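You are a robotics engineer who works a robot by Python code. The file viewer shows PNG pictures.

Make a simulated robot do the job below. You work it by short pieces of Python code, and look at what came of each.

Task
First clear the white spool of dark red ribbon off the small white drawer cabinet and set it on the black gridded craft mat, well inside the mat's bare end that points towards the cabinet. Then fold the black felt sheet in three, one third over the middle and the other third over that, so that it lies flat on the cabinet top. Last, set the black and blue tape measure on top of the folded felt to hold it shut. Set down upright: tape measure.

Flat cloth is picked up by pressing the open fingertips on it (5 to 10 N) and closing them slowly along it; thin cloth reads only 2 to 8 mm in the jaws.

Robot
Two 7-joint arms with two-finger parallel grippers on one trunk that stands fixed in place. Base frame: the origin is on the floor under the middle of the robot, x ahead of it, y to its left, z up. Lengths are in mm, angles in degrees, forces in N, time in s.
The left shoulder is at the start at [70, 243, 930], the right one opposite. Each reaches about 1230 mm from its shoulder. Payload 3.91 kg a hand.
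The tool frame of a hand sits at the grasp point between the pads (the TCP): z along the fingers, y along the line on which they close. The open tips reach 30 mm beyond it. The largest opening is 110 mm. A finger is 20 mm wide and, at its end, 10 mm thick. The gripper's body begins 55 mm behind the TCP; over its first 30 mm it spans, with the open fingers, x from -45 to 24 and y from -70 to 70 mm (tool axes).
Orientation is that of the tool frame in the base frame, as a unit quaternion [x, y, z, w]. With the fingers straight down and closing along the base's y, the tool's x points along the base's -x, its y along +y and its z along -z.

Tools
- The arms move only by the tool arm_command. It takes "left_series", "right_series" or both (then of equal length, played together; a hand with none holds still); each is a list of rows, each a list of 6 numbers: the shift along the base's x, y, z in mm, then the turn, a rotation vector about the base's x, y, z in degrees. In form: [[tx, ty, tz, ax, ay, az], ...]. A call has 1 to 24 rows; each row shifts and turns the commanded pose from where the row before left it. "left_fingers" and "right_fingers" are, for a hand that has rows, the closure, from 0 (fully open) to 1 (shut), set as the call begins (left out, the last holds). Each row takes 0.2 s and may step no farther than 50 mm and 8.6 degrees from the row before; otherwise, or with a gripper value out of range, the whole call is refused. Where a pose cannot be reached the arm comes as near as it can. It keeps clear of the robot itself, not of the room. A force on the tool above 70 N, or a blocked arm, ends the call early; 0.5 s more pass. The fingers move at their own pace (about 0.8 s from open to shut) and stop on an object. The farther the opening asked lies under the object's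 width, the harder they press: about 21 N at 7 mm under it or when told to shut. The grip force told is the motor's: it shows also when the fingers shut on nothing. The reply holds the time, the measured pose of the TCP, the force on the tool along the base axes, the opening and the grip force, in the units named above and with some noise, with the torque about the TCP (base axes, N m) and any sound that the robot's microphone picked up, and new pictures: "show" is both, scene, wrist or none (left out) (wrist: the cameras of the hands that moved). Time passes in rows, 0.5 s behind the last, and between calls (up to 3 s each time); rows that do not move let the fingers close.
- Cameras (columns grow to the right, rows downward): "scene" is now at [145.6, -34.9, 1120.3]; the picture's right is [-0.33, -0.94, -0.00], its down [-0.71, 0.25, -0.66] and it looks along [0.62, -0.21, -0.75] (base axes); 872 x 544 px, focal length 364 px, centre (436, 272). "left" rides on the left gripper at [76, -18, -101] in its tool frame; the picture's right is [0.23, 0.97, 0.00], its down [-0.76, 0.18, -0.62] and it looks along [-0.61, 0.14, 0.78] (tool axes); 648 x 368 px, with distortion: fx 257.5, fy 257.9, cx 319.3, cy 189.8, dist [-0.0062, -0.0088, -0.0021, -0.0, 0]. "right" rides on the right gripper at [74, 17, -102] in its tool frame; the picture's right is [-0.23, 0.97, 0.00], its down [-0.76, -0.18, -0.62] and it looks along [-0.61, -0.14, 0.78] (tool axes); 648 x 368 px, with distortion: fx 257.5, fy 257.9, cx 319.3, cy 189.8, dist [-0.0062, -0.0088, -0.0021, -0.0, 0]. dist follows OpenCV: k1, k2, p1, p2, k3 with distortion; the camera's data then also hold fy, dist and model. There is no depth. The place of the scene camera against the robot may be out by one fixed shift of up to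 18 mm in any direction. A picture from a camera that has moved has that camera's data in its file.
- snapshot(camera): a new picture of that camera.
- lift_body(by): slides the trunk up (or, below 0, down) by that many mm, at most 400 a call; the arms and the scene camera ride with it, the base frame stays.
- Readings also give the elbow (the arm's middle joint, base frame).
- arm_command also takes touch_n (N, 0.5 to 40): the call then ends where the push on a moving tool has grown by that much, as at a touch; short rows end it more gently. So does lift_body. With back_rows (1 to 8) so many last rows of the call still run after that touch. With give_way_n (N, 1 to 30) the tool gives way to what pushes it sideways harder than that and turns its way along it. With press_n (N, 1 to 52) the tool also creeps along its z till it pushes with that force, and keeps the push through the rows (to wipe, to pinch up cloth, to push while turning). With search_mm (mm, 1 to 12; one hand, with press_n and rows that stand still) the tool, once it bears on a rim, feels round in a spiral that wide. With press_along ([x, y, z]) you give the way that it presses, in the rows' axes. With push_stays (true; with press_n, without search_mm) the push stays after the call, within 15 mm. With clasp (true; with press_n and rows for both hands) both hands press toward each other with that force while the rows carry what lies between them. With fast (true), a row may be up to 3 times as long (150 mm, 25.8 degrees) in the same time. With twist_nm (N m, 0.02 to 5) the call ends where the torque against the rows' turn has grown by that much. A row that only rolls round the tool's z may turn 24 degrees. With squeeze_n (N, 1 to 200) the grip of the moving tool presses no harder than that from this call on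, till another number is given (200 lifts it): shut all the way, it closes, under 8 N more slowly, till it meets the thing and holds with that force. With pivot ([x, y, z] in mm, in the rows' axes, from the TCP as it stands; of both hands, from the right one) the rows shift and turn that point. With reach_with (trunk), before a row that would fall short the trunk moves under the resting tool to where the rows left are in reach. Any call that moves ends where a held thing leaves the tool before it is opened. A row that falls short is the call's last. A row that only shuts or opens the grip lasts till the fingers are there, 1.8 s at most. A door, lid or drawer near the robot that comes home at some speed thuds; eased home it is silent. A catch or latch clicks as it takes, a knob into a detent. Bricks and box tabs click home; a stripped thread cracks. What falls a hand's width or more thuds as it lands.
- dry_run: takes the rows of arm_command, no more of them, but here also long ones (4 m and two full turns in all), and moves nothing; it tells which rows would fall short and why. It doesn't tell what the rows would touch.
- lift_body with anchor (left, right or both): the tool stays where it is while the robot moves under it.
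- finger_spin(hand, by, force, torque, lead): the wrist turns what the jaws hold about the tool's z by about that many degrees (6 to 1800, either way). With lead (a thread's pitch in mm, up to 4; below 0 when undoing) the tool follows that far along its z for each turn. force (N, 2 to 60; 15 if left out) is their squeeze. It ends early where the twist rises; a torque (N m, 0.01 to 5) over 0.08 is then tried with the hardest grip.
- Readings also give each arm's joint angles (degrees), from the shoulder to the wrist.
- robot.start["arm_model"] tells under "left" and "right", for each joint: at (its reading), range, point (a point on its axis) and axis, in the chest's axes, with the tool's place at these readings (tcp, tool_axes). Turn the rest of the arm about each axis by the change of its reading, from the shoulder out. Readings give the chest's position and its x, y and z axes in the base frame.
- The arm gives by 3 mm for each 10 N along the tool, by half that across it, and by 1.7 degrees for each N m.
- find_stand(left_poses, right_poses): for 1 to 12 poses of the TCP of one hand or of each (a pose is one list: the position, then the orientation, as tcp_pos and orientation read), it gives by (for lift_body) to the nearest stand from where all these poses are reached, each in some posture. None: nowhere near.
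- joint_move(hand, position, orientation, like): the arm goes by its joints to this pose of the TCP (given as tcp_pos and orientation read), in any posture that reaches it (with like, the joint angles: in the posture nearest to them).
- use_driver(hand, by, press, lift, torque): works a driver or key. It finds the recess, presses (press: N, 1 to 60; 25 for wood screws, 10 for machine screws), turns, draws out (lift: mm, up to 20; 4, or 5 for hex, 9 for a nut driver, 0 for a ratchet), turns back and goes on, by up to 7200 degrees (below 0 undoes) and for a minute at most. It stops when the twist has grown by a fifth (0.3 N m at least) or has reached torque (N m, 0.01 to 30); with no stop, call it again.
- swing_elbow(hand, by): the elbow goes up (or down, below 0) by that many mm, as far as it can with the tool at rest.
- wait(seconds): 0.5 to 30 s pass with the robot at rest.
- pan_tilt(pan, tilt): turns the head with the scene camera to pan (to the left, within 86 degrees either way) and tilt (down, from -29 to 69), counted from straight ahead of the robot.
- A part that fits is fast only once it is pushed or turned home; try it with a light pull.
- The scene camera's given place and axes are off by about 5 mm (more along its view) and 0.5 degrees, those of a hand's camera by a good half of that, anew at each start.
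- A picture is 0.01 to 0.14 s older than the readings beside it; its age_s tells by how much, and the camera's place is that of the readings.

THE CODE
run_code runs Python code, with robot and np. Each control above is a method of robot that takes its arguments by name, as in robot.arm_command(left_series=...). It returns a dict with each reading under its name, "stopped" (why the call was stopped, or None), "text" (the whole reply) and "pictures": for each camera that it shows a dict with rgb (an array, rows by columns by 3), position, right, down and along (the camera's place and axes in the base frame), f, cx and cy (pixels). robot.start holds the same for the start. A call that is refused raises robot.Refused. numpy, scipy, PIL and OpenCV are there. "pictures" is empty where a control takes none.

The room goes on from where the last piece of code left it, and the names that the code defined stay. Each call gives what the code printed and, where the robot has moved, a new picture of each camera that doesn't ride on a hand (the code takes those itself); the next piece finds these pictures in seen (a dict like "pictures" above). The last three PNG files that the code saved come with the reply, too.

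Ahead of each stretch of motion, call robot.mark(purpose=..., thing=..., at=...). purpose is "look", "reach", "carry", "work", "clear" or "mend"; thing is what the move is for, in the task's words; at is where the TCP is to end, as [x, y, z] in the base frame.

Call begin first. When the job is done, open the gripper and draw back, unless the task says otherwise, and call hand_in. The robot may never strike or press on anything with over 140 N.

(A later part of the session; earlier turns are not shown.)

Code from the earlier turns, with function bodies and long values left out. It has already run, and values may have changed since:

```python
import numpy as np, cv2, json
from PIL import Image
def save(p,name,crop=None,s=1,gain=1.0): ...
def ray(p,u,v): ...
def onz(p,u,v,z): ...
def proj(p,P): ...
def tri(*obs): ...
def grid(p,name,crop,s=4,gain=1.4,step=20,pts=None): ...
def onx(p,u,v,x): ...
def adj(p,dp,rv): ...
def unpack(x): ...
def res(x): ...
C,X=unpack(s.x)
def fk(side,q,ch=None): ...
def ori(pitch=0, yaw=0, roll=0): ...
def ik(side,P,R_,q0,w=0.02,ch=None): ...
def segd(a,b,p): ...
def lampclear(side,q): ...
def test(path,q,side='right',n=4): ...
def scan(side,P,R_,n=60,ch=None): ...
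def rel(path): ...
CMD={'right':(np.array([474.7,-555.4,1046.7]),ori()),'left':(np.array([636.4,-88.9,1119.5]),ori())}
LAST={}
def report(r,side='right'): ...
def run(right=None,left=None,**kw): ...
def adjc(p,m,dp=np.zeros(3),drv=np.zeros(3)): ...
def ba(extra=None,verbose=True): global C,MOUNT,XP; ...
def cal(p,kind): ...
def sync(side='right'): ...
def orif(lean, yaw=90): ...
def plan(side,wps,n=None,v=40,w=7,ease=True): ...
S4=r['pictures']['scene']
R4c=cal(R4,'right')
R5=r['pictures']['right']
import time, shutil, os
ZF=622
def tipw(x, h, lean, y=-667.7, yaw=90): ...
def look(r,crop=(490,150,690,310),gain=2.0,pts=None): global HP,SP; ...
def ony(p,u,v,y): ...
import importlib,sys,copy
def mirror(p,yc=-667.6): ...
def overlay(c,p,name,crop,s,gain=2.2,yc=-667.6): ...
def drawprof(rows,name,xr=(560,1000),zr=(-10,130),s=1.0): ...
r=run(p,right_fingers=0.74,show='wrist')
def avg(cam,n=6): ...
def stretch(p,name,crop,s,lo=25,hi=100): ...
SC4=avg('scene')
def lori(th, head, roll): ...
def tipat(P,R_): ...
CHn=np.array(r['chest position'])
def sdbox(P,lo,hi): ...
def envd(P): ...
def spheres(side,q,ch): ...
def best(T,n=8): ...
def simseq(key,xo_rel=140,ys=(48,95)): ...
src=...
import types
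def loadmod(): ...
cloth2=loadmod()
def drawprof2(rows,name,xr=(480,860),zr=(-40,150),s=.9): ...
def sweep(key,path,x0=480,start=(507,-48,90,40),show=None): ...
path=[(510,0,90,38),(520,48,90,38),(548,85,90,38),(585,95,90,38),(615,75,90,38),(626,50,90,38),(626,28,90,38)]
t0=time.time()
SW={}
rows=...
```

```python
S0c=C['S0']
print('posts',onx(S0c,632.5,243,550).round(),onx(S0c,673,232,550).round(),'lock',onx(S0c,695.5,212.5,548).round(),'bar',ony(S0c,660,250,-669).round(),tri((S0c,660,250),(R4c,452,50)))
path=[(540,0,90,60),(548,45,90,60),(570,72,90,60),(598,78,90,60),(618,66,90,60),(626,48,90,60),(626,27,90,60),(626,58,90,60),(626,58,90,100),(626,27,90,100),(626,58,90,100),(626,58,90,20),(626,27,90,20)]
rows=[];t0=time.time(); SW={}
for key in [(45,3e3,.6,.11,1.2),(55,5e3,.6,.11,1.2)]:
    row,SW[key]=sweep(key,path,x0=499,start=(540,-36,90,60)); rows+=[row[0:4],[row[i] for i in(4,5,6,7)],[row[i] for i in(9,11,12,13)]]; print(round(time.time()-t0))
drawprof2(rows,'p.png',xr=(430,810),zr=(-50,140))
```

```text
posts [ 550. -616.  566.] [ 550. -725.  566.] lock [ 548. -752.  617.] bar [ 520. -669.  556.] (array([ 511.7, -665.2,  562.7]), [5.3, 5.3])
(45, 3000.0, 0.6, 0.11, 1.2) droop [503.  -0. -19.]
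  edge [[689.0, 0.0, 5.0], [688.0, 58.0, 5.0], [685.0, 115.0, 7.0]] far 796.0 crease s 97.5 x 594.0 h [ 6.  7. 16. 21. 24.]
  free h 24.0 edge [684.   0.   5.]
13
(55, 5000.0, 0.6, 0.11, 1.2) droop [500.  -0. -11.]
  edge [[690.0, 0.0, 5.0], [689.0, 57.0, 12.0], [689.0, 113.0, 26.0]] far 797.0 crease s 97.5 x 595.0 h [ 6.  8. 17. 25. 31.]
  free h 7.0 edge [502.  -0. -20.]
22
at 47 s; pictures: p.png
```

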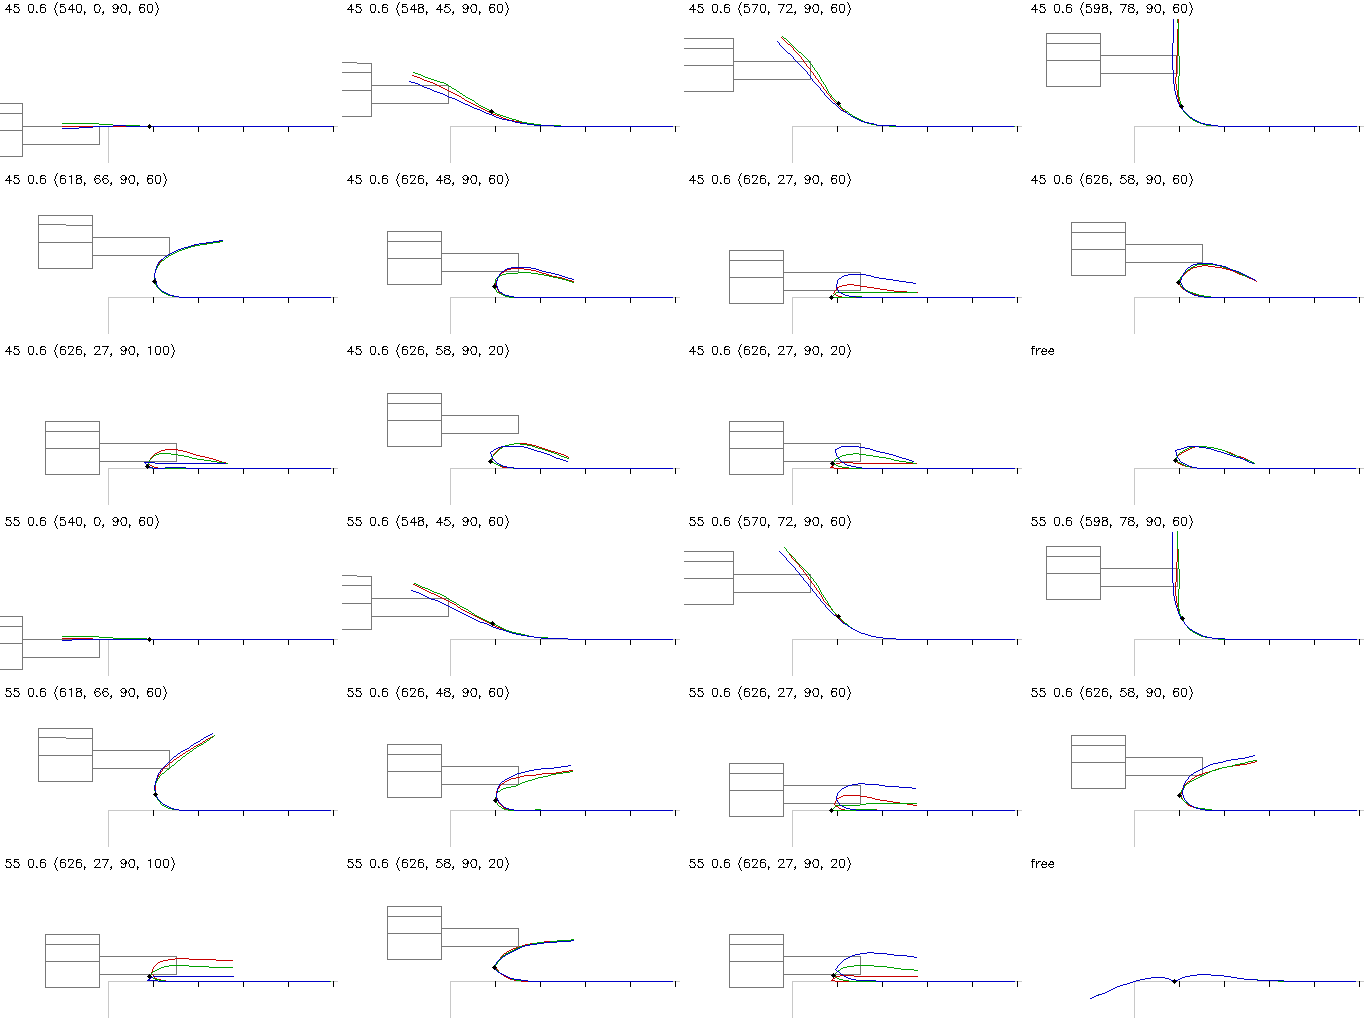

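```python
sync()
HOR=ori(90,0,180)
def Fpose(x,h,phi=90,y=-668):
    # camera on top; (x,h) is the upper/front corner of the finger tips, h over the felt
    R_=ori(phi,0,180); A=R_.as_matrix(); return (np.array([x,y,ZF+h])-30*A[:,2]-10*A[:,0],R_)
print(HOR.as_matrix().round(2),Fpose(540,-26)[0])
P0,R_=CMD['right']
path=[CMD['right'],(P0+[-88,0,-4],R_),(P0+[-110,0,45],orif(35)),(np.array([570,-668,740.]),ori(0,135)),(np.array([470,-668,700.]),ori(50,0,-160)),Fpose(470,-10),Fpose(540,-22),Fpose(598,78),Fpose(626,27),Fpose(626,27,y=-626),Fpose(626,27,y=-710)]
print(robot.dry_run(right_series=rel(path))['text'])
q=np.array(r['right_joint angles']); test(path,q,n=4);
```

```text
[[ 0.  0.  1.]
 [ 0. -1.  0.]
 [ 1.  0. -0.]] [ 510. -668.  586.]
right hand would fall short: row 8, 9, 10 (row 8: joint 3, 7 at its end (1 is at the shoulder); short by 32.0 mm and 0.0 degrees; another posture of the arm reaches the last pose; with reach_with the robot looks for a place from which the rows are in reach)
[ 689.7 -668.7  659.7] [ 108.   57. -137.   72.  116. -111.  -84.] err 0.0 elbow [ 378. -683. 1000.] lamp 556
[ 667.7 -668.7  708.7] [ 117.   65. -135.   83.  110. -106.  -79.] err 0.0 elbow [ 303. -724. 1018.] lamp 566
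[ 570. -668.  740.] [ 129.   93. -127.  110.   89.  -92. -117.] err 0.0 elbow [  84. -785.  912.] lamp 559
[ 470. -668.  700.] [ 129.  129. -124.  130.   65.  -54. -153.] err 0.0 elbow [-164. -681.  713.] lamp 588
[ 440. -668.  602.] [ 122.  137. -141.  123.   47.    9. -172.] err 0.0 elbow [-239. -626.  703.] lamp 654
[ 510. -668.  590.] [ 137.  139. -147.  118.  -20.    3. -110.] err 0.7 elbow [-177. -615.  623.] lamp 659
[ 568. -668.  690.] [ 135.  126. -143.  121.  -14.   -7. -105.] err 0.0 elbow [-122. -691.  693.] lamp 614
[ 596. -668.  639.] [ 120.  109. -147.  116.  -73.  -25.  -36.] err 0.0 elbow [ -50. -761.  824.] lamp 611
[ 596. -626.  639.] [ 116.  105. -147.  120.  -66.  -32.  -42.] err 0.0 elbow [ -25. -771.  849.] lamp 574
[ 596. -710.  639.] [ 117.  109. -143.  112.  -82.  -24.  -25.] err 0.0 elbow [ -52. -763.  835.] lamp 593
at 47 s; pictures: scene
```

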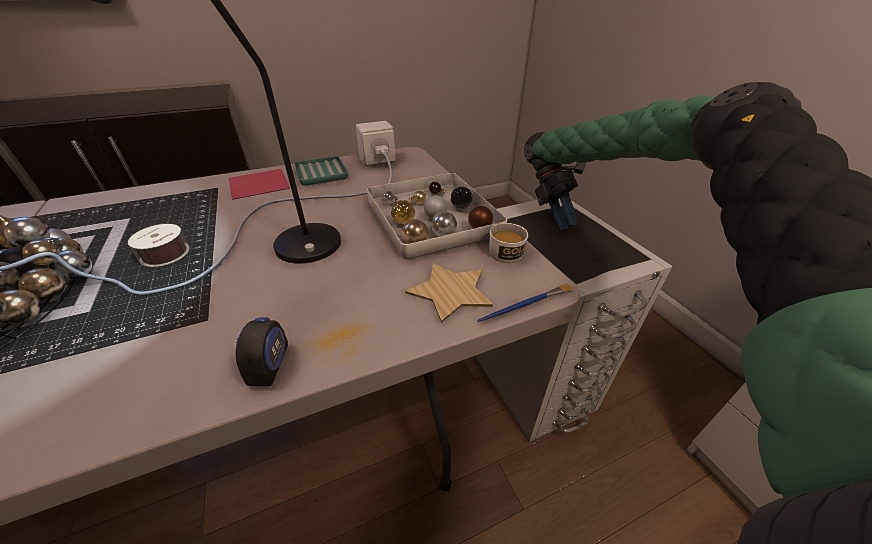

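```python
for w in[Fpose(540,-22),Fpose(626,27)]:
    print(w[0])
    for q in scan('right',w[0],w[1],50,ch=CHn)[::3]: print('  ',q.round(),fk('right',q,CHn)[2][3].round())
```

```text
[ 510. -668.  590.]
   [   4.   -2.   63.  118. -107.   68.  -59.] [ 125. -255.  386.]
   [ 21.  -8.  77. 118.  64. -87. 113.] [ 275. -198.  425.]
   [  34.  -10.   88.  118. -124.   99.  -74.] [ 375. -183.  480.]
   [  37.  -10.   90.  118. -125.  101.  -75.] [ 393. -182.  492.]
   [-41.  38.  34. 118. -62.   6. -69.] [-175. -592.  595.]
   [  54.   -8.  105.  118.   41. -115.   91.] [ 505. -203.  603.]
   [-44.  41.  34. 118. 156.  -3.  75.] [-177. -612.  620.]
   [ 135.  137. -147.  118. -164.   -3.   36.] [-177. -623.  634.]
   [ 120.  122. -147.  118.  -93.  -20.  -25.] [-148. -707.  763.]
   [ 118.  121. -147.  118.   88.   22.  155.] [-143. -714.  775.]
   [-66.  62.  35. 118. -90. -26. -25.] [-129. -727.  802.]
   [  66.  103. -114.  118.  -80.  -49.  -22.] [ -14. -774.  947.]
   [ 44. 102. -96. 118. -78. -54. -21.] [  19. -776.  975.]
   [170.  75. 128. 118. 107.  67. 163.] [ 114. -768. 1035.]
   [ 110.   34.  144.  118.  -43. -113.   10.] [ 491. -560. 1048.]
   [ 112.   36.  145.  118.  135.  111. -172.] [ 475. -576. 1057.]
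[ 596. -668.  639.]
   [  6.   5.  53. 116.  66. -61. 129.] [ 152. -313.  394.]
   [ -12.   21.   40.  116. -108.   37.  -39.] [  -1. -459.  435.]
   [ 39. -10.  81. 116.  49. -94. 108.] [ 418. -184.  512.]
   [ 46. -10.  87. 116.  44. -99. 103.] [ 459. -178.  551.]
   [  51.  -10.   91.  116. -139.  103.  -81.] [ 488. -177.  584.]
   [ -36.   51.   29.  116.   -8.   -4. -115.] [ -95. -671.  643.]
   [-40.  55.  29. 116. 130.   7. 109.] [ -92. -693.  678.]
   [  73.   -6.  111.  116. -160.  115. -103.] [ 585. -215.  755.]
   [ 105.  104. -136.  116.  -73.  -31.  -32.] [ -25. -770.  872.]
   [  68.   99. -106.  116.  -72.  -40.  -27.] [  18. -778.  936.]
   [ 47.  99. -88. 116. -71. -44. -25.] [  37. -779.  959.]
   [ 102.   13.  135.  116.  -20. -115.   35.] [ 585. -387. 1013.]
   [ 107.   18.  138.  116.  154.  112. -152.] [ 565. -427. 1048.]
   [ 115.   26.  143.  116.  143.  106. -162.] [ 514. -500. 1098.]
   [ 122.   36.  147.  116.  135.   98. -172.] [ 449. -570. 1128.]
at 47 s; pictures: none, as the robot has not moved
```

```python
def sph2(q,ch):
    t,A,pts=fk('right',q,ch); L=np.linspace
    P=np.vstack([L(pts[3],pts[5],10),[pts[5]],L(pts[5],t-A[:,2]*90,3),[t+A@[x,y,-75] for x in(-20,0) for y in(-45,0,45)],[t+A@[78,17,-108]],[t+A@[0,y,z] for y in(-60,60) for z in(-30,0,20)]])
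    return t,A,P,np.r_[L(55,38,10),50,[45]*3,[28]*6,28,[12]*6]
def envd2(P): return np.vstack([envd(P),sdbox(P,(506,-735,0),(550,-605,570))[None],sdbox(P,(-600,-1400,0),(340,-970,1200))[None]])
def jcheck(qa,qb,n=10):
    for u in np.linspace(0,1,n+1):
        t,A,P,R_=sph2(qa*(1-u)+qb*u,CHn); d=envd2(P)-R_
        print(round(u,1),t.round(),A[:,2].round(2),'clear',d.min(1).round())
qc=np.array(r['right_joint angles'])
qb,e=ik('right',Fpose(470,10)[0],HOR,np.array([47,101,-90,122,-75,-55,-23.]),ch=CHn); print(qb.round(),e,fk('right',qb,CHn)[2][3].round())
qa,e=ik('right',np.array([650,-668,720.]),orif(25),qc,ch=CHn); print(qa.round(),e)
jcheck(qa,qb)
robot.mark(purpose='mend',thing='black felt sheet',at=(P0+[-88,0,-4]).round().tolist())
xs=[0,0,0,-3,-10,-22,-36,-52,-66,-78,-85,-88]
p=[CMD['right']]+[(P0+[x,0,0],R_) for x in xs]
r=run(p[:5][:4]+[p[0]],press_n=4,press_along=[0,0,-1],push_stays=True)
```

```text
[ 41. 109. -98. 124. -83. -57. -18.] 0.0024307915664107255 [ -26. -762. 1029.]
[ 118.   73. -130.   90.  104. -102.  -76.] 0.007977352789079122
0.0 [ 650. -668.  720.] [-0.42  0.   -0.91] clear [185.  45. 213. 214. 150. 167.]
0.1 [ 629. -716.  648.] [-0.35 -0.25 -0.9 ] clear [196. -22. 213. 226.  70. 157.]
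0.2 [ 607. -763.  597.] [-0.25 -0.48 -0.84] clear [185. -47. 214. 216.  24. 148.]
0.3 [ 585. -802.  566.] [-0.11 -0.68 -0.73] clear [186. -43. 224. 214.  11. 142.]
0.4 [ 566. -830.  553.] [ 0.06 -0.81 -0.58] clear [190. -64. 248. 221.  -4. 137.]
0.5 [ 549. -843.  556.] [ 0.26 -0.88 -0.4 ] clear [198. -52. 282. 236.  -8. 135.]
0.6 [ 533. -839.  568.] [ 0.47 -0.85 -0.23] clear [204. -32. 319. 260. -11. 134.]
0.7 [ 517. -817.  586.] [ 0.67 -0.74 -0.09] clear [215. -26. 356. 288. -14. 136.]
0.8 [ 499. -779.  603.] [ 0.84 -0.54  0.01] clear [230.  -9. 351. 292.  21. 139.]
0.9 [ 474. -727.  616.] [ 0.96 -0.29  0.04] clear [214.  28. 318. 270.  40. 145.]
1.0 [ 440. -668.  622.] [ 1. -0. -0.] clear [174.  78. 295. 229.  57. 153.]
right t 47.7 stop None tcp [776.5, -668.3, 660.1] cmd [ 776.5 -668.3  660.1] rot err [-0.1 -0.   0. ] F [-0.3, 1.3, 0.2] gap 28.2 grip 0.0 
  q [102.1, 47.9, -135.1, 56.1, 117.8, -113.6, -91.3] elbow [450.1, -628.1, 981.0] chest [7.7, -0.2, 924.5]
   left_mean force [0.3, 0.14, 0.35]
   right_mean force [0.09, 0.07, 0.48]
   right_still pressing with 4
   right joints allow a turn about the tool's z of [260.0, -80.0]
at 48 s; pictures: scene
```

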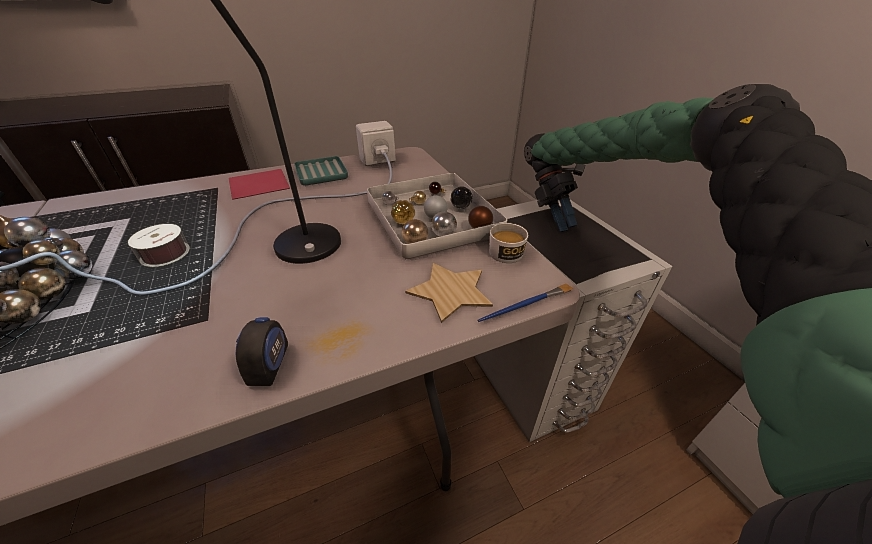

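```python
P0,R_=CMD['right']
xs=[0,0,0,0,-3,-10,-22,-36,-52,-66,-78,-85,-88]
p=[CMD['right']]+[(P0+[x,0,0],R_) for x in xs]
r=run(p,press_n=4,press_along=[0,0,-1],show='wrist')
look(r,crop=(520,180,720,340))
H5,SC5=HP,SP
```

```text
right t 50.7 stop None tcp [690.2, -668.7, 659.2] cmd [ 690.2 -668.7  659.2] rot err [-0.1 -0.1  0.1] F [1.3, 0.1, 4.6] gap 27.6 grip 0.0 
  q [107.3, 58.9, -134.1, 73.6, 113.9, -112.4, -82.9] elbow [365.5, -691.8, 990.2] chest [5.2, 0.1, 926.0]
   right joints allow a turn about the tool's z of [250.0, -90.0]
at 51 s; pictures: scene, r.png, a.png
```

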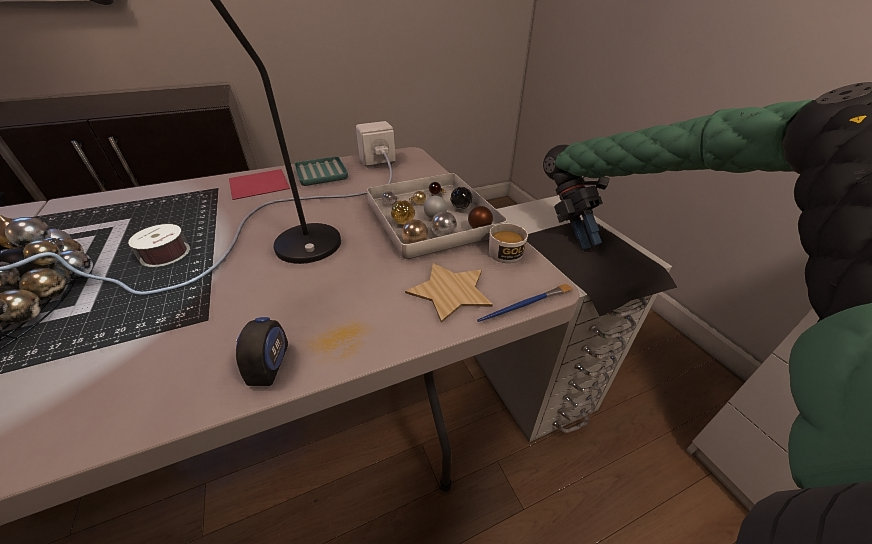

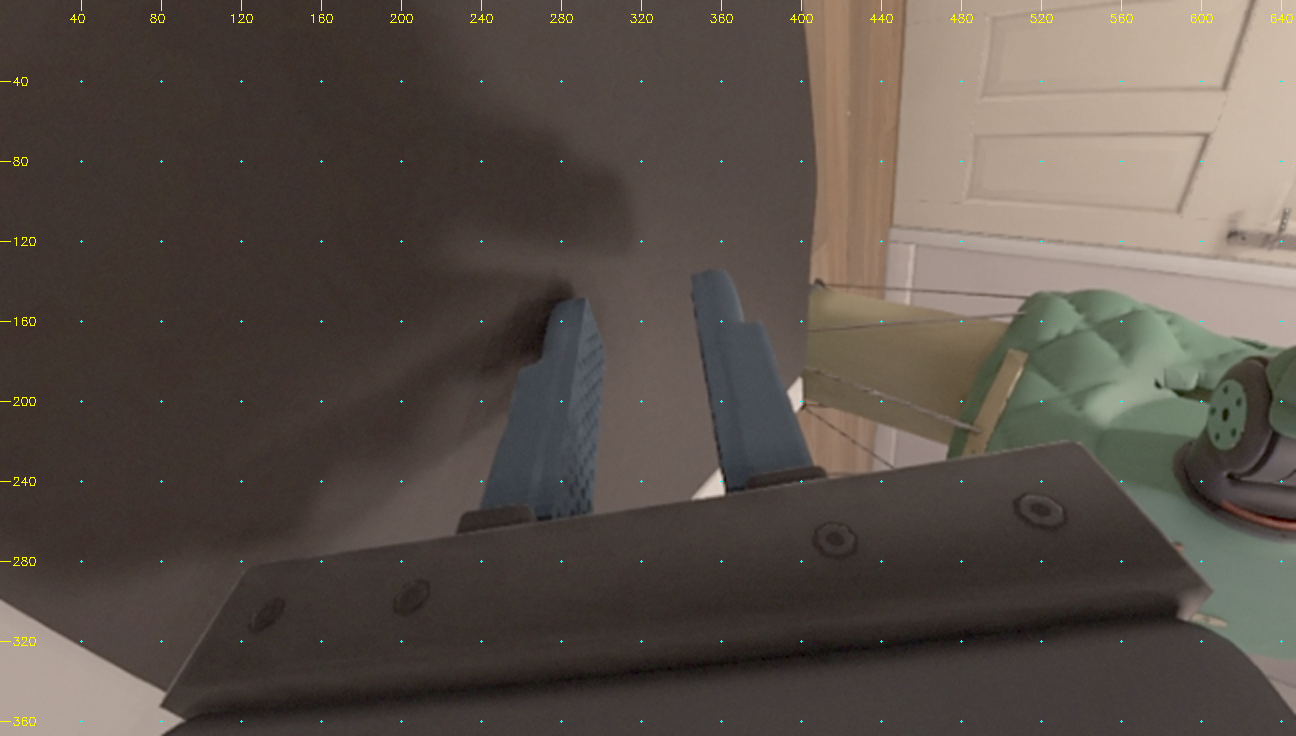

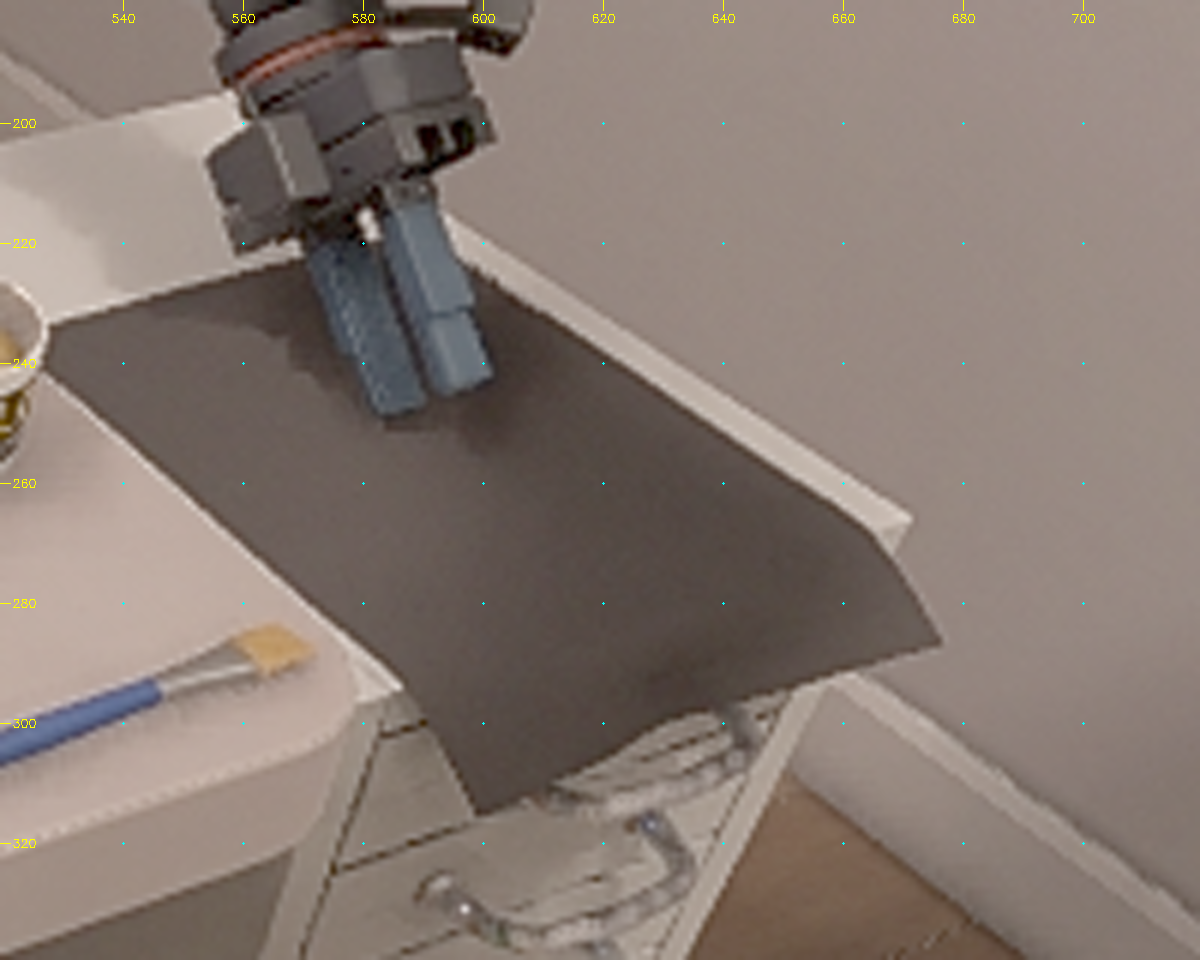

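```python
print('far',[onz(H5,*uv,ZF).round(1) for uv in[(0,299),(82,345)]],[onz(SC5,*uv,ZF).round(1) for uv in[(528,233.5),(568,223)]])
print('cab corners',onz(SC5,671.5,266,620).round(1),onz(SC5,579,297,620).round(1))
print('right edge',[onz(SC5,*uv,ZF).round(1) for uv in[(600,226),(637,249.5),(664,268)]],'left edge',onz(SC5,586,294,ZF).round(1),onz(H5,346,248,ZF).round(1))
print('FL',ony(SC5,599,315.3,-556).round(1),'FR',ony(SC5,676.5,286.5,-786).round(1),tri((SC5,599,315.3),(mirror(SC5,-670),676.5,286.5)))
qc=np.array(r['right_joint angles'])
# candidate joint paths, turned into poses
def showq(qs):
    for q in qs:
        t,A,P,R_=sph2(np.array(q,float),CHn); d=envd2(P)-R_
        print(np.round(q),t.round(),A[:,2].round(2),A[:,0].round(2),'clear',d.min(1).round())
for Pa,Ra in[((560,-668,740.),ori(20,0,-90)),((500,-660,740.),ori(45,0,-90)),((480,-668,720.),ori(60,0,-120))]:
    qa,e=ik('right',np.array(Pa),Ra,np.array([75,95,-80,115,85,-70,-70.]),ch=CHn); print(qa.round(),round(e,1)); jcheck(qa,qb,5)
```

```text
far [array([ 803.5, -689.7,  622. ]), array([ 803.5, -653.9,  622. ])] [array([ 799.4, -580.5,  622. ]), array([ 801.5, -713.2,  622. ])]
cab corners [ 552.7 -811.5  620. ] [ 552.4 -537.7  620. ]
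right edge [array([ 755. , -783.2,  622. ]), array([ 632.8, -787.4,  622. ]), array([ 552.5, -785.7,  622. ])] left edge [ 552.5 -555.8  622. ] [ 652. -552.  622.]
FL [ 506.3 -556.   601.3] FR [ 509.  -786.   599.9] (array([ 507.2, -556.5,  601.3]), [0.7, 0.7])
[ 76. 101. -79. 118.  85. -67. -72.] 0.0
0.0 [ 560. -668.  740.] [ 0.34 -0.   -0.94] clear [190.  78. 228. 216. 119. 138.]
0.2 [ 542. -754.  685.] [ 0.38 -0.45 -0.81] clear [203.  49. 276. 245.  72. 140.]
0.4 [ 526. -803.  669.] [ 0.5  -0.7  -0.52] clear [186.  50. 299. 259.  92. 143.]
0.6 [ 513. -801.  667.] [ 0.7  -0.68 -0.21] clear [194.  49. 326. 288.  76. 146.]
0.8 [ 491. -750.  654.] [ 0.91 -0.42 -0.02] clear [215.  34. 320. 280.  68. 149.]
1.0 [ 440. -668.  622.] [ 1. -0. -0.] clear [174.  78. 295. 229.  57. 153.]
[ 82. 115. -91. 129.  71. -38. -67.] 0.0
0.0 [ 500. -660.  740.] [ 0.71  0.   -0.71] clear [179.  89. 261. 235. 107. 170.]
0.2 [ 488. -720.  690.] [ 0.66 -0.3  -0.68] clear [204.  81. 293. 260.  74. 166.]
0.4 [ 479. -760.  668.] [ 0.69 -0.51 -0.52] clear [201.  56. 316. 282.  92. 163.]
0.6 [ 476. -767.  659.] [ 0.8  -0.53 -0.29] clear [212.  45. 331. 289.  91. 159.]
0.8 [ 469. -733.  647.] [ 0.93 -0.35 -0.09] clear [206.  41. 316. 279.  72. 156.]
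1.0 [ 440. -668.  622.] [ 1. -0. -0.] clear [174.  78. 295. 229.  57. 153.]
[  87.  120. -103.  130.   52.  -20.  -87.] 0.0
0.0 [ 480. -668.  720.] [ 0.87  0.   -0.5 ] clear [169.  79. 256. 230.  89. 190.]
0.2 [ 466. -710.  671.] [ 0.8  -0.21 -0.57] clear [186.  68. 296. 267.  72. 181.]
0.4 [ 457. -743.  648.] [ 0.78 -0.38 -0.49] clear [207.  45. 332. 288.  75. 173.]
0.6 [ 457. -751.  641.] [ 0.85 -0.43 -0.32] clear [217.  40. 340. 296.  61. 165.]
0.8 [ 456. -725.  636.] [ 0.95 -0.29 -0.13] clear [207.  47. 320. 274.  55. 159.]
1.0 [ 440. -668.  622.] [ 1. -0. -0.] clear [174.  78. 295. 229.  57. 153.]
at 51 s; pictures: none, as the robot has not moved
```

```python
sync()
P0,R_=CMD['right']
robot.mark(purpose='reach',thing='black felt sheet',at=Fpose(542,-27,y=-670)[0].round().tolist())
p=plan('right',[(P0+[-4,0,30],orif(44)),((620,-666,745),orif(5)),((500,-655,745),ori(45,0,-95))],v=35,w=7.5)
print(len(p)-1,robot.dry_run(right_series=rel(p))['text'])
r=run(p[:4]); sync()
p=plan('right',[((620,-666,745),orif(5)),((500,-655,745),ori(45,0,-95))],v=35,w=7.5)
r=run(p,right_fingers=0.0)
qa=np.array(r['right_joint angles']); CHn=np.array(r['chest position'])
tgt=Fpose(465,0,y=-670)
qb,e=ik('right',tgt[0],HOR,np.array([55,109,-104,124,-80,-50,-20.]),ch=CHn); print(qb.round(),e)
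jcheck(qa,qb,10)
```

```text
15 every row is in reach
right t 52.3 stop None tcp [674.8, -667.3, 708.0] cmd [ 676.4 -668.5  709.5] rot err [0.1 0.3 0.2] F [0.0, 0.5, 0.0] gap 28.0 grip 0.1 
  q [114.3, 66.1, -131.2, 82.8, 109.1, -107.3, -78.8] elbow [302.8, -725.9, 1006.6] chest [6.6, -1.6, 929.2]
   right joints allow a turn about the tool's z of [250.0, -90.0]
right t 56.0 stop None tcp [498.6, -655.9, 743.7] cmd [ 500. -655.  745.] rot err [-0.1  0.3 -0.1] F [0.9, -0.3, 0.7] gap 110.0 grip 0.0 
  q [126.5, 120.7, -118.4, 130.0, 68.5, -60.6, -81.2] elbow [-119.0, -724.4, 762.1] chest [3.7, -1.0, 925.7]
   right joints allow a turn about the tool's z of [270.0, -90.0]
[  53.  109. -108.  123.  -85.  -54.  -19.] 0.0015438188654428187
0.0 [ 494. -653.  746.] [ 0.7  -0.   -0.71] clear [177.  97. 253. 229. 114. 194.]
0.1 [ 486. -700.  720.] [ 0.67 -0.23 -0.71] clear [199.  94. 286. 251.  97. 188.]
0.2 [ 477. -740.  705.] [ 0.63 -0.43 -0.65] clear [207.  97. 307. 275.  96. 181.]
0.3 [ 469. -771.  698.] [ 0.61 -0.57 -0.54] clear [203.  92. 325. 293. 115. 172.]
0.4 [ 465. -790.  696.] [ 0.63 -0.67 -0.4 ] clear [203.  91. 337. 305. 135. 158.]
0.5 [ 464. -797.  696.] [ 0.67 -0.69 -0.26] clear [207.  90. 343. 310. 128. 146.]
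0.6 [ 465. -792.  693.] [ 0.75 -0.65 -0.13] clear [214.  85. 344. 307. 117. 149.]
0.7 [ 466. -774.  684.] [ 0.83 -0.56 -0.03] clear [222.  75. 343. 300. 104. 162.]
0.8 [ 464. -746.  668.] [ 0.91 -0.4   0.03] clear [214.  61. 325. 292.  95. 159.]
0.9 [ 455. -711.  644.] [ 0.98 -0.21  0.04] clear [200.  57. 305. 260.  69. 155.]
1.0 [ 435. -670.  612.] [ 1. -0. -0.] clear [180.  83. 304. 234.  54. 152.]
at 56 s; pictures: scene
```

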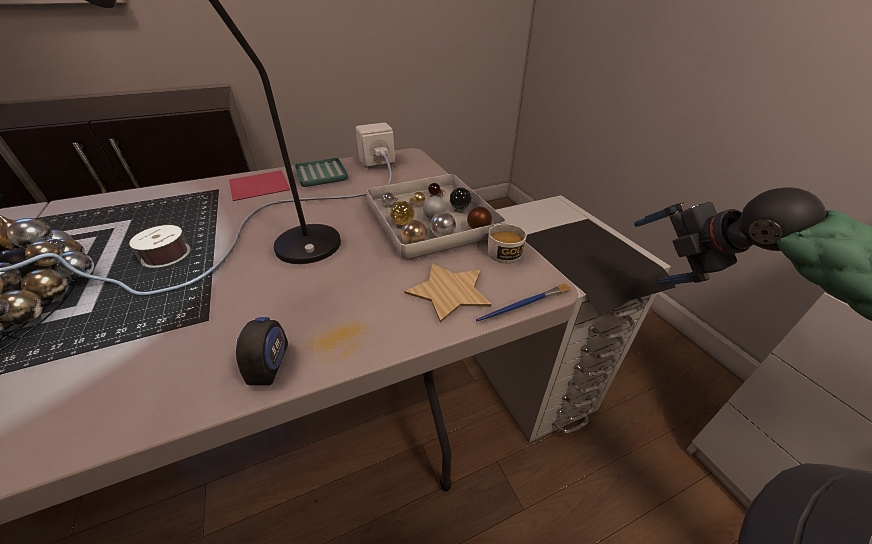

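```python
r=robot.joint_move(hand='right',position=[float(x) for x in tgt[0]],orientation=[float(x) for x in HOR.as_quat()],like=[float(x) for x in qb])
LAST['r']=r; CMD['right']=(tgt[0],HOR); report(r); sync()
look(None,crop=(540,200,740,360))
H6,SC6=HP,SP
path=[CMD['right'],Fpose(490,-27,y=-670),Fpose(542,-27,y=-670),Fpose(548,45,y=-670),Fpose(598,78,y=-670),Fpose(630,27,y=-670),Fpose(630,27,y=-626),Fpose(630,27,y=-712)]
print(robot.dry_run(right_series=rel(path))['text'])
```

```text
right t 61.7 stop None tcp [434.6, -670.8, 612.4] cmd [ 435. -670.  612.] rot err [ 0.   0.2 -0. ] F [0.4, 0.6, 0.4] gap 110.0 grip 0.1 
  q [51.3, 109.3, -106.6, 123.8, -84.5, -54.6, -18.8] elbow [-49.9, -761.9, 1010.1] chest [3.1, -0.1, 925.0]
every row is in reach
at 62 s; pictures: scene, r.png, a.png
```

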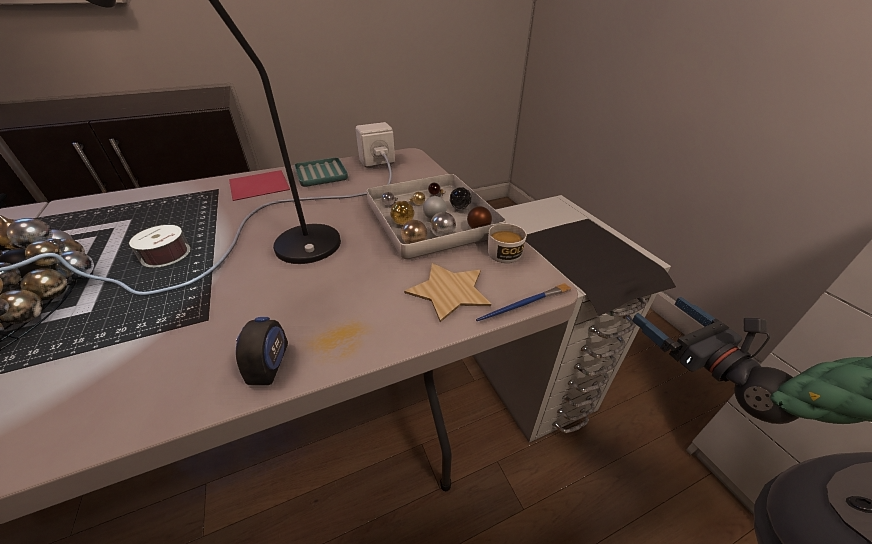

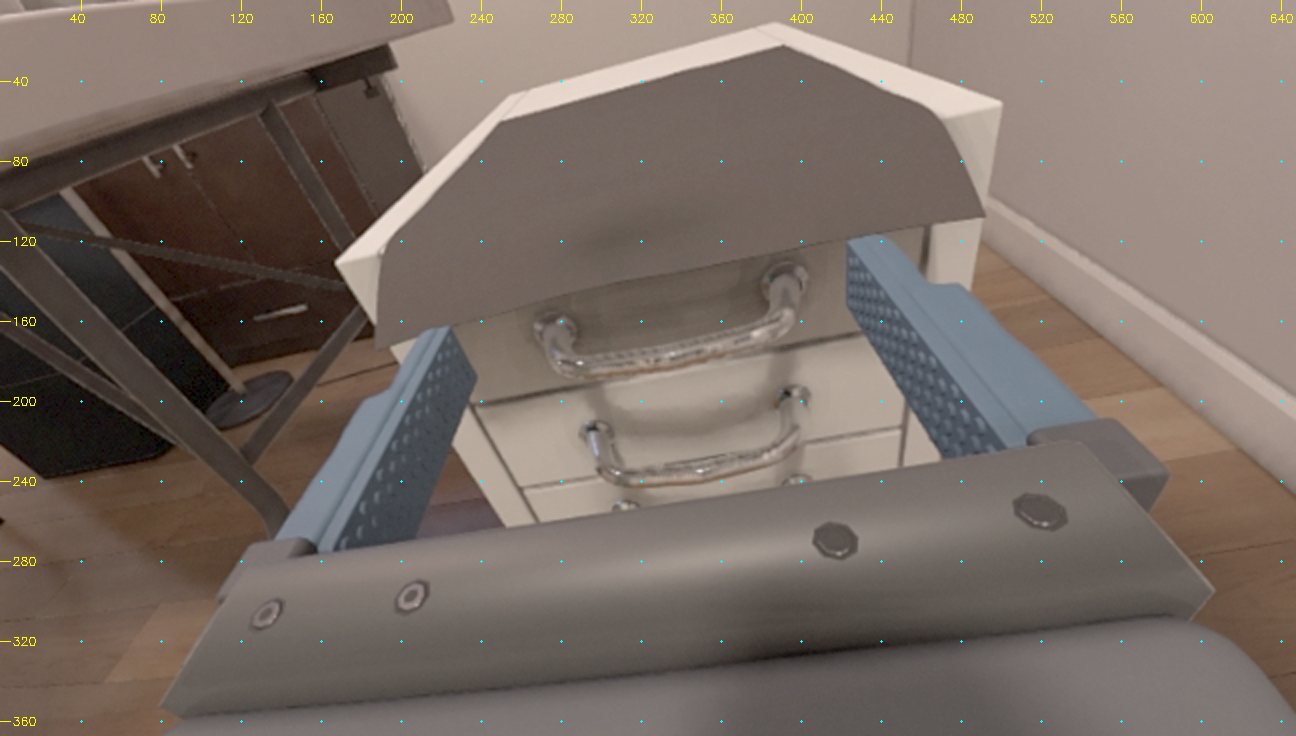

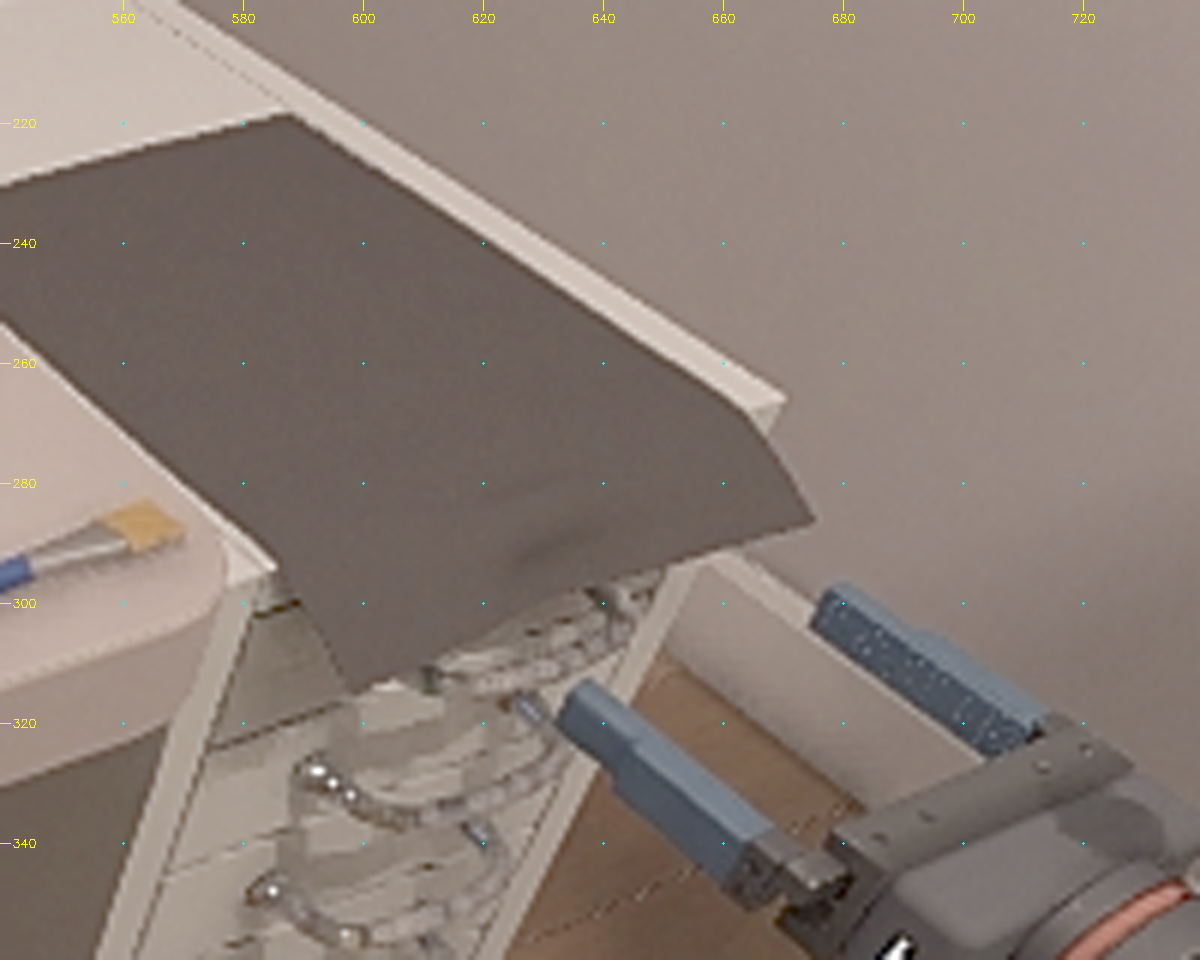

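```python
print('cabFR',tri((H6,500.5,50.7),(SC6,670.5,265.7),(C['R'],210.2,113.6)),'cabFL',tri((H6,167,130),(C['R'],340.6,82)))
print('felt FL',tri((H6,187,174),(SC6,598.3,314.8)),'FR',tri((H6,491.7,107),(SC6,675.7,286)))
print('posts',onx(H6,276,162.5,550).round(1),onx(H6,392,140.5,550).round(1),'rosette top',onx(H6,275,154,549).round(1),onx(H6,392,129.5,549).round(1))
print('post L tri',tri((H6,276,162.5),(S0c,632.5,243)),'bar',tri((H6,345,175),(S0c,660,250)))
print('cab front in hand views',[onz(cal(R5,'right'),*uv,620).round(1) for uv in[(481,100),(461,230)]])
print('felt edge at x=508',[onx(H6,u,v,508).round(1) for u,v in[(230,160),(330,134),(420,120)]])
path=[(543,0,90,60),(548,45,90,60),(570,74,90,60),(598,80,90,60),(620,68,90,60),(629,48,90,60),(629,27,90,60)]
rows=[];t0=time.time()
for key in [(45,3e3,.3,.11,1.2),(45,3e3,.2,.11,.8)]:
    row,SW[key]=sweep(key,path,x0=503.5,start=(543,-36,90,60)); rows+=[row[0:4],row[4:]]
drawprof2(rows,'p.png',xr=(430,830),zr=(-50,140))
```

```text
cabFR (array([ 552.8, -812.7,  617.1]), [1.5, 2.4, 1.6]) cabFL (array([ 552.6, -529.7,  616.6]), [0.8, 0.8])
felt FL (array([ 506.1, -558.6,  596.5]), [3.3, 3.3]) FR (array([ 511.4, -791.4,  594.4]), [2.4, 2.4])
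posts [ 550.  -615.1  561.8] [ 550.  -727.6  559.7] rosette top [ 549.  -617.7  571.6] [ 549.  -728.1  571.3]
post L tri (array([ 549.7, -616.1,  563.7]), [1.6, 1.6]) bar (array([ 526.1, -679.4,  547.5]), [0.8, 0.8])
cab front in hand views [array([ 548.2, -679.4,  620. ]), array([ 547.8, -581. ,  620. ])]
felt edge at x=508 [array([ 508. , -594.9,  596.3]), array([ 508. , -675.9,  599.9]), array([ 508. , -740.1,  595.7])]
(45, 3000.0, 0.3, 0.11, 1.2) droop [507.  -0. -19.]
  edge [[691.0, 0.0, 5.0], [692.0, 58.0, 5.0], [690.0, 114.0, 15.0]] far 799.0 crease s 97.5 x 597.0 h [14. 11.  5. 14. 25.]
  free h 5.0 edge [509.  -0. -28.]
(45, 3000.0, 0.2, 0.11, 0.8) droop [507.  -0. -19.]
  edge [[594.0, -0.0, 41.0], [596.0, 57.0, 44.0], [592.0, 114.0, 36.0]] far 885.0 crease s 0.0 x 595.0 h [41. 43. 44. 41. 36.]
  free h 170.0 edge [618.  -0. 169.]
at 62 s; pictures: p.png
```

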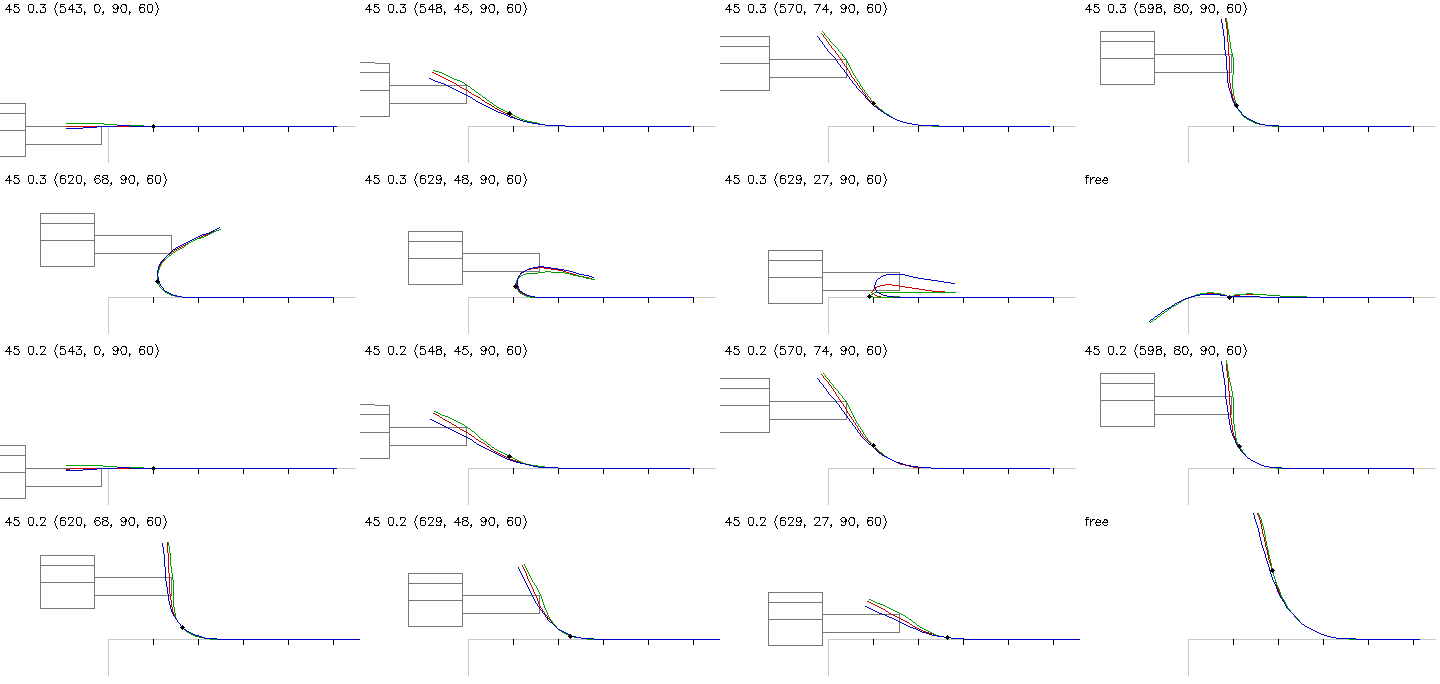

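```python
PA={'mid':[(542,0),(547,45),(566,78),(592,92),(614,86),(626,68),(628,48),(628,27)],
    'high':[(542,0),(547,45),(566,85),(592,106),(616,100),(628,76),(628,48),(628,27)],
    'over':[(542,0),(547,45),(570,85),(600,102),(625,92),(636,70),(630,48),(628,27)]}
rows=[]
for pn,pa in PA.items():
    for key in [(45,3e3,.22,.11,1.0),(45,3e3,.4,.11,1.2)]:
        print(pn); row,_=sweep(key,[(x,h,90,60) for x,h in pa],x0=503.5,start=(542,-36,90,60)); rows+=[[row[i] for i in(3,4,5,7)]]
drawprof2(rows,'p.png',xr=(430,830),zr=(-10,160))
```

```text
mid
(45, 3000.0, 0.22, 0.11, 1.0) droop [507.  -0. -19.]
  edge [[593.0, -0.0, 41.0], [595.0, 57.0, 44.0], [591.0, 114.0, 36.0]] far 884.0 crease s 0.0 x 594.0 h [41. 43. 44. 41. 36.]
  free h 169.0 edge [616.  -0. 169.]
mid
(45, 3000.0, 0.4, 0.11, 1.2) droop [507.  -0. -19.]
  edge [[690.0, 0.0, 5.0], [690.0, 58.0, 5.0], [689.0, 114.0, 15.0]] far 797.0 crease s 97.5 x 595.0 h [13. 10.  5. 14. 25.]
  free h 34.0 edge [504.  -0.  34.]
high
(45, 3000.0, 0.22, 0.11, 1.0) droop [507.  -0. -19.]
  edge [[690.0, 0.0, 5.0], [690.0, 58.0, 5.0], [689.0, 113.0, 18.0]] far 809.0 crease s 90.0 x 601.0 h [15. 11.  6. 15. 27.]
  free h 4.0 edge [513.  -0. -18.]
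high
(45, 3000.0, 0.4, 0.11, 1.2) droop [507.  -0. -19.]
  edge [[690.0, 0.0, 5.0], [690.0, 58.0, 5.0], [689.0, 114.0, 14.0]] far 794.0 crease s 97.5 x 593.0 h [14. 11.  5. 14. 26.]
  free h 77.0 edge [646.   0.  75.]
over
(45, 3000.0, 0.22, 0.11, 1.0) droop [507.  -0. -19.]
  edge [[690.0, 0.0, 5.0], [691.0, 58.0, 5.0], [689.0, 113.0, 19.0]] far 812.0 crease s 90.0 x 602.0 h [14. 11.  6. 15. 27.]
  free h 4.0 edge [515.  -0. -13.]
over
(45, 3000.0, 0.4, 0.11, 1.2) droop [507.  -0. -19.]
  edge [[690.0, 0.0, 5.0], [690.0, 58.0, 5.0], [689.0, 114.0, 14.0]] far 797.0 crease s 97.5 x 595.0 h [13. 10.  5. 14. 25.]
  free h 80.0 edge [539.   0.  80.]
at 62 s; pictures: p.png
```

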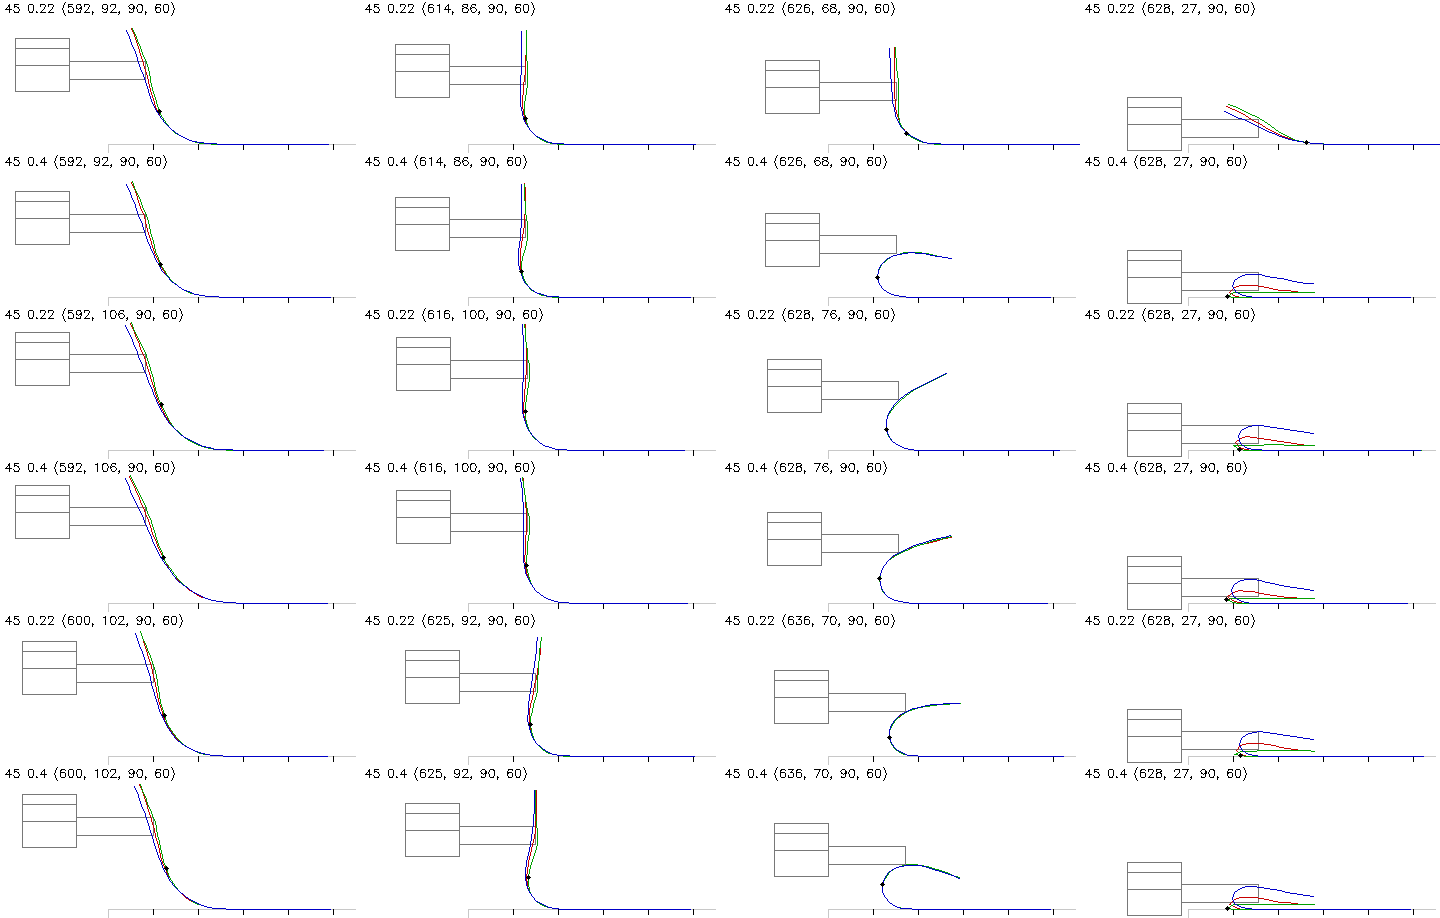

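```python
YC=-670.5
def Fz(x,z,y=None,phi=90): return Fpose(x,z-ZF,phi,YC if y is None else y)
p=plan('right',[Fz(484,594),Fz(508,590)],v=12)
r=run(p); sync()
p=[CMD['right']]+[Fz(x,z) for x,z in[(513,590.5),(518,592.5),(523,594.5),(528,595.5),(533,596),(538,596.5),(542,597)]]
r=run(p,touch_n=4,show='wrist')
look(r,crop=(540,200,740,360))
```

```text
right t 63.7 stop None tcp [478.2, -670.0, 578.6] cmd [ 478.  -670.5  580. ] rot err [ 0.1  0.2 -0.1] F [0.2, 0.3, 0.5] gap 110.0 grip 0.1 
  q [51.5, 103.2, -106.0, 119.5, -81.6, -54.9, -20.6] elbow [-5.8, -776.6, 972.0] chest [3.5, -0.2, 925.0]
   right joints allow a turn about the tool's z of [190.0, -150.0]
right t 65.6 stop None tcp [512.0, -669.8, 588.4] cmd [ 512.  -670.5  587. ] rot err [ 0.   0.2 -0. ] F [0.0, -1.3, 0.3] gap 110.0 grip 0.1 
  q [52.4, 101.7, -103.2, 118.4, -79.0, -51.9, -21.8] elbow [4.9, -781.5, 965.2] chest [4.1, 0.8, 924.7]
   right joints allow a turn about the tool's z of [190.0, -150.0]
at 66 s; pictures: scene, r.png, a.png
```

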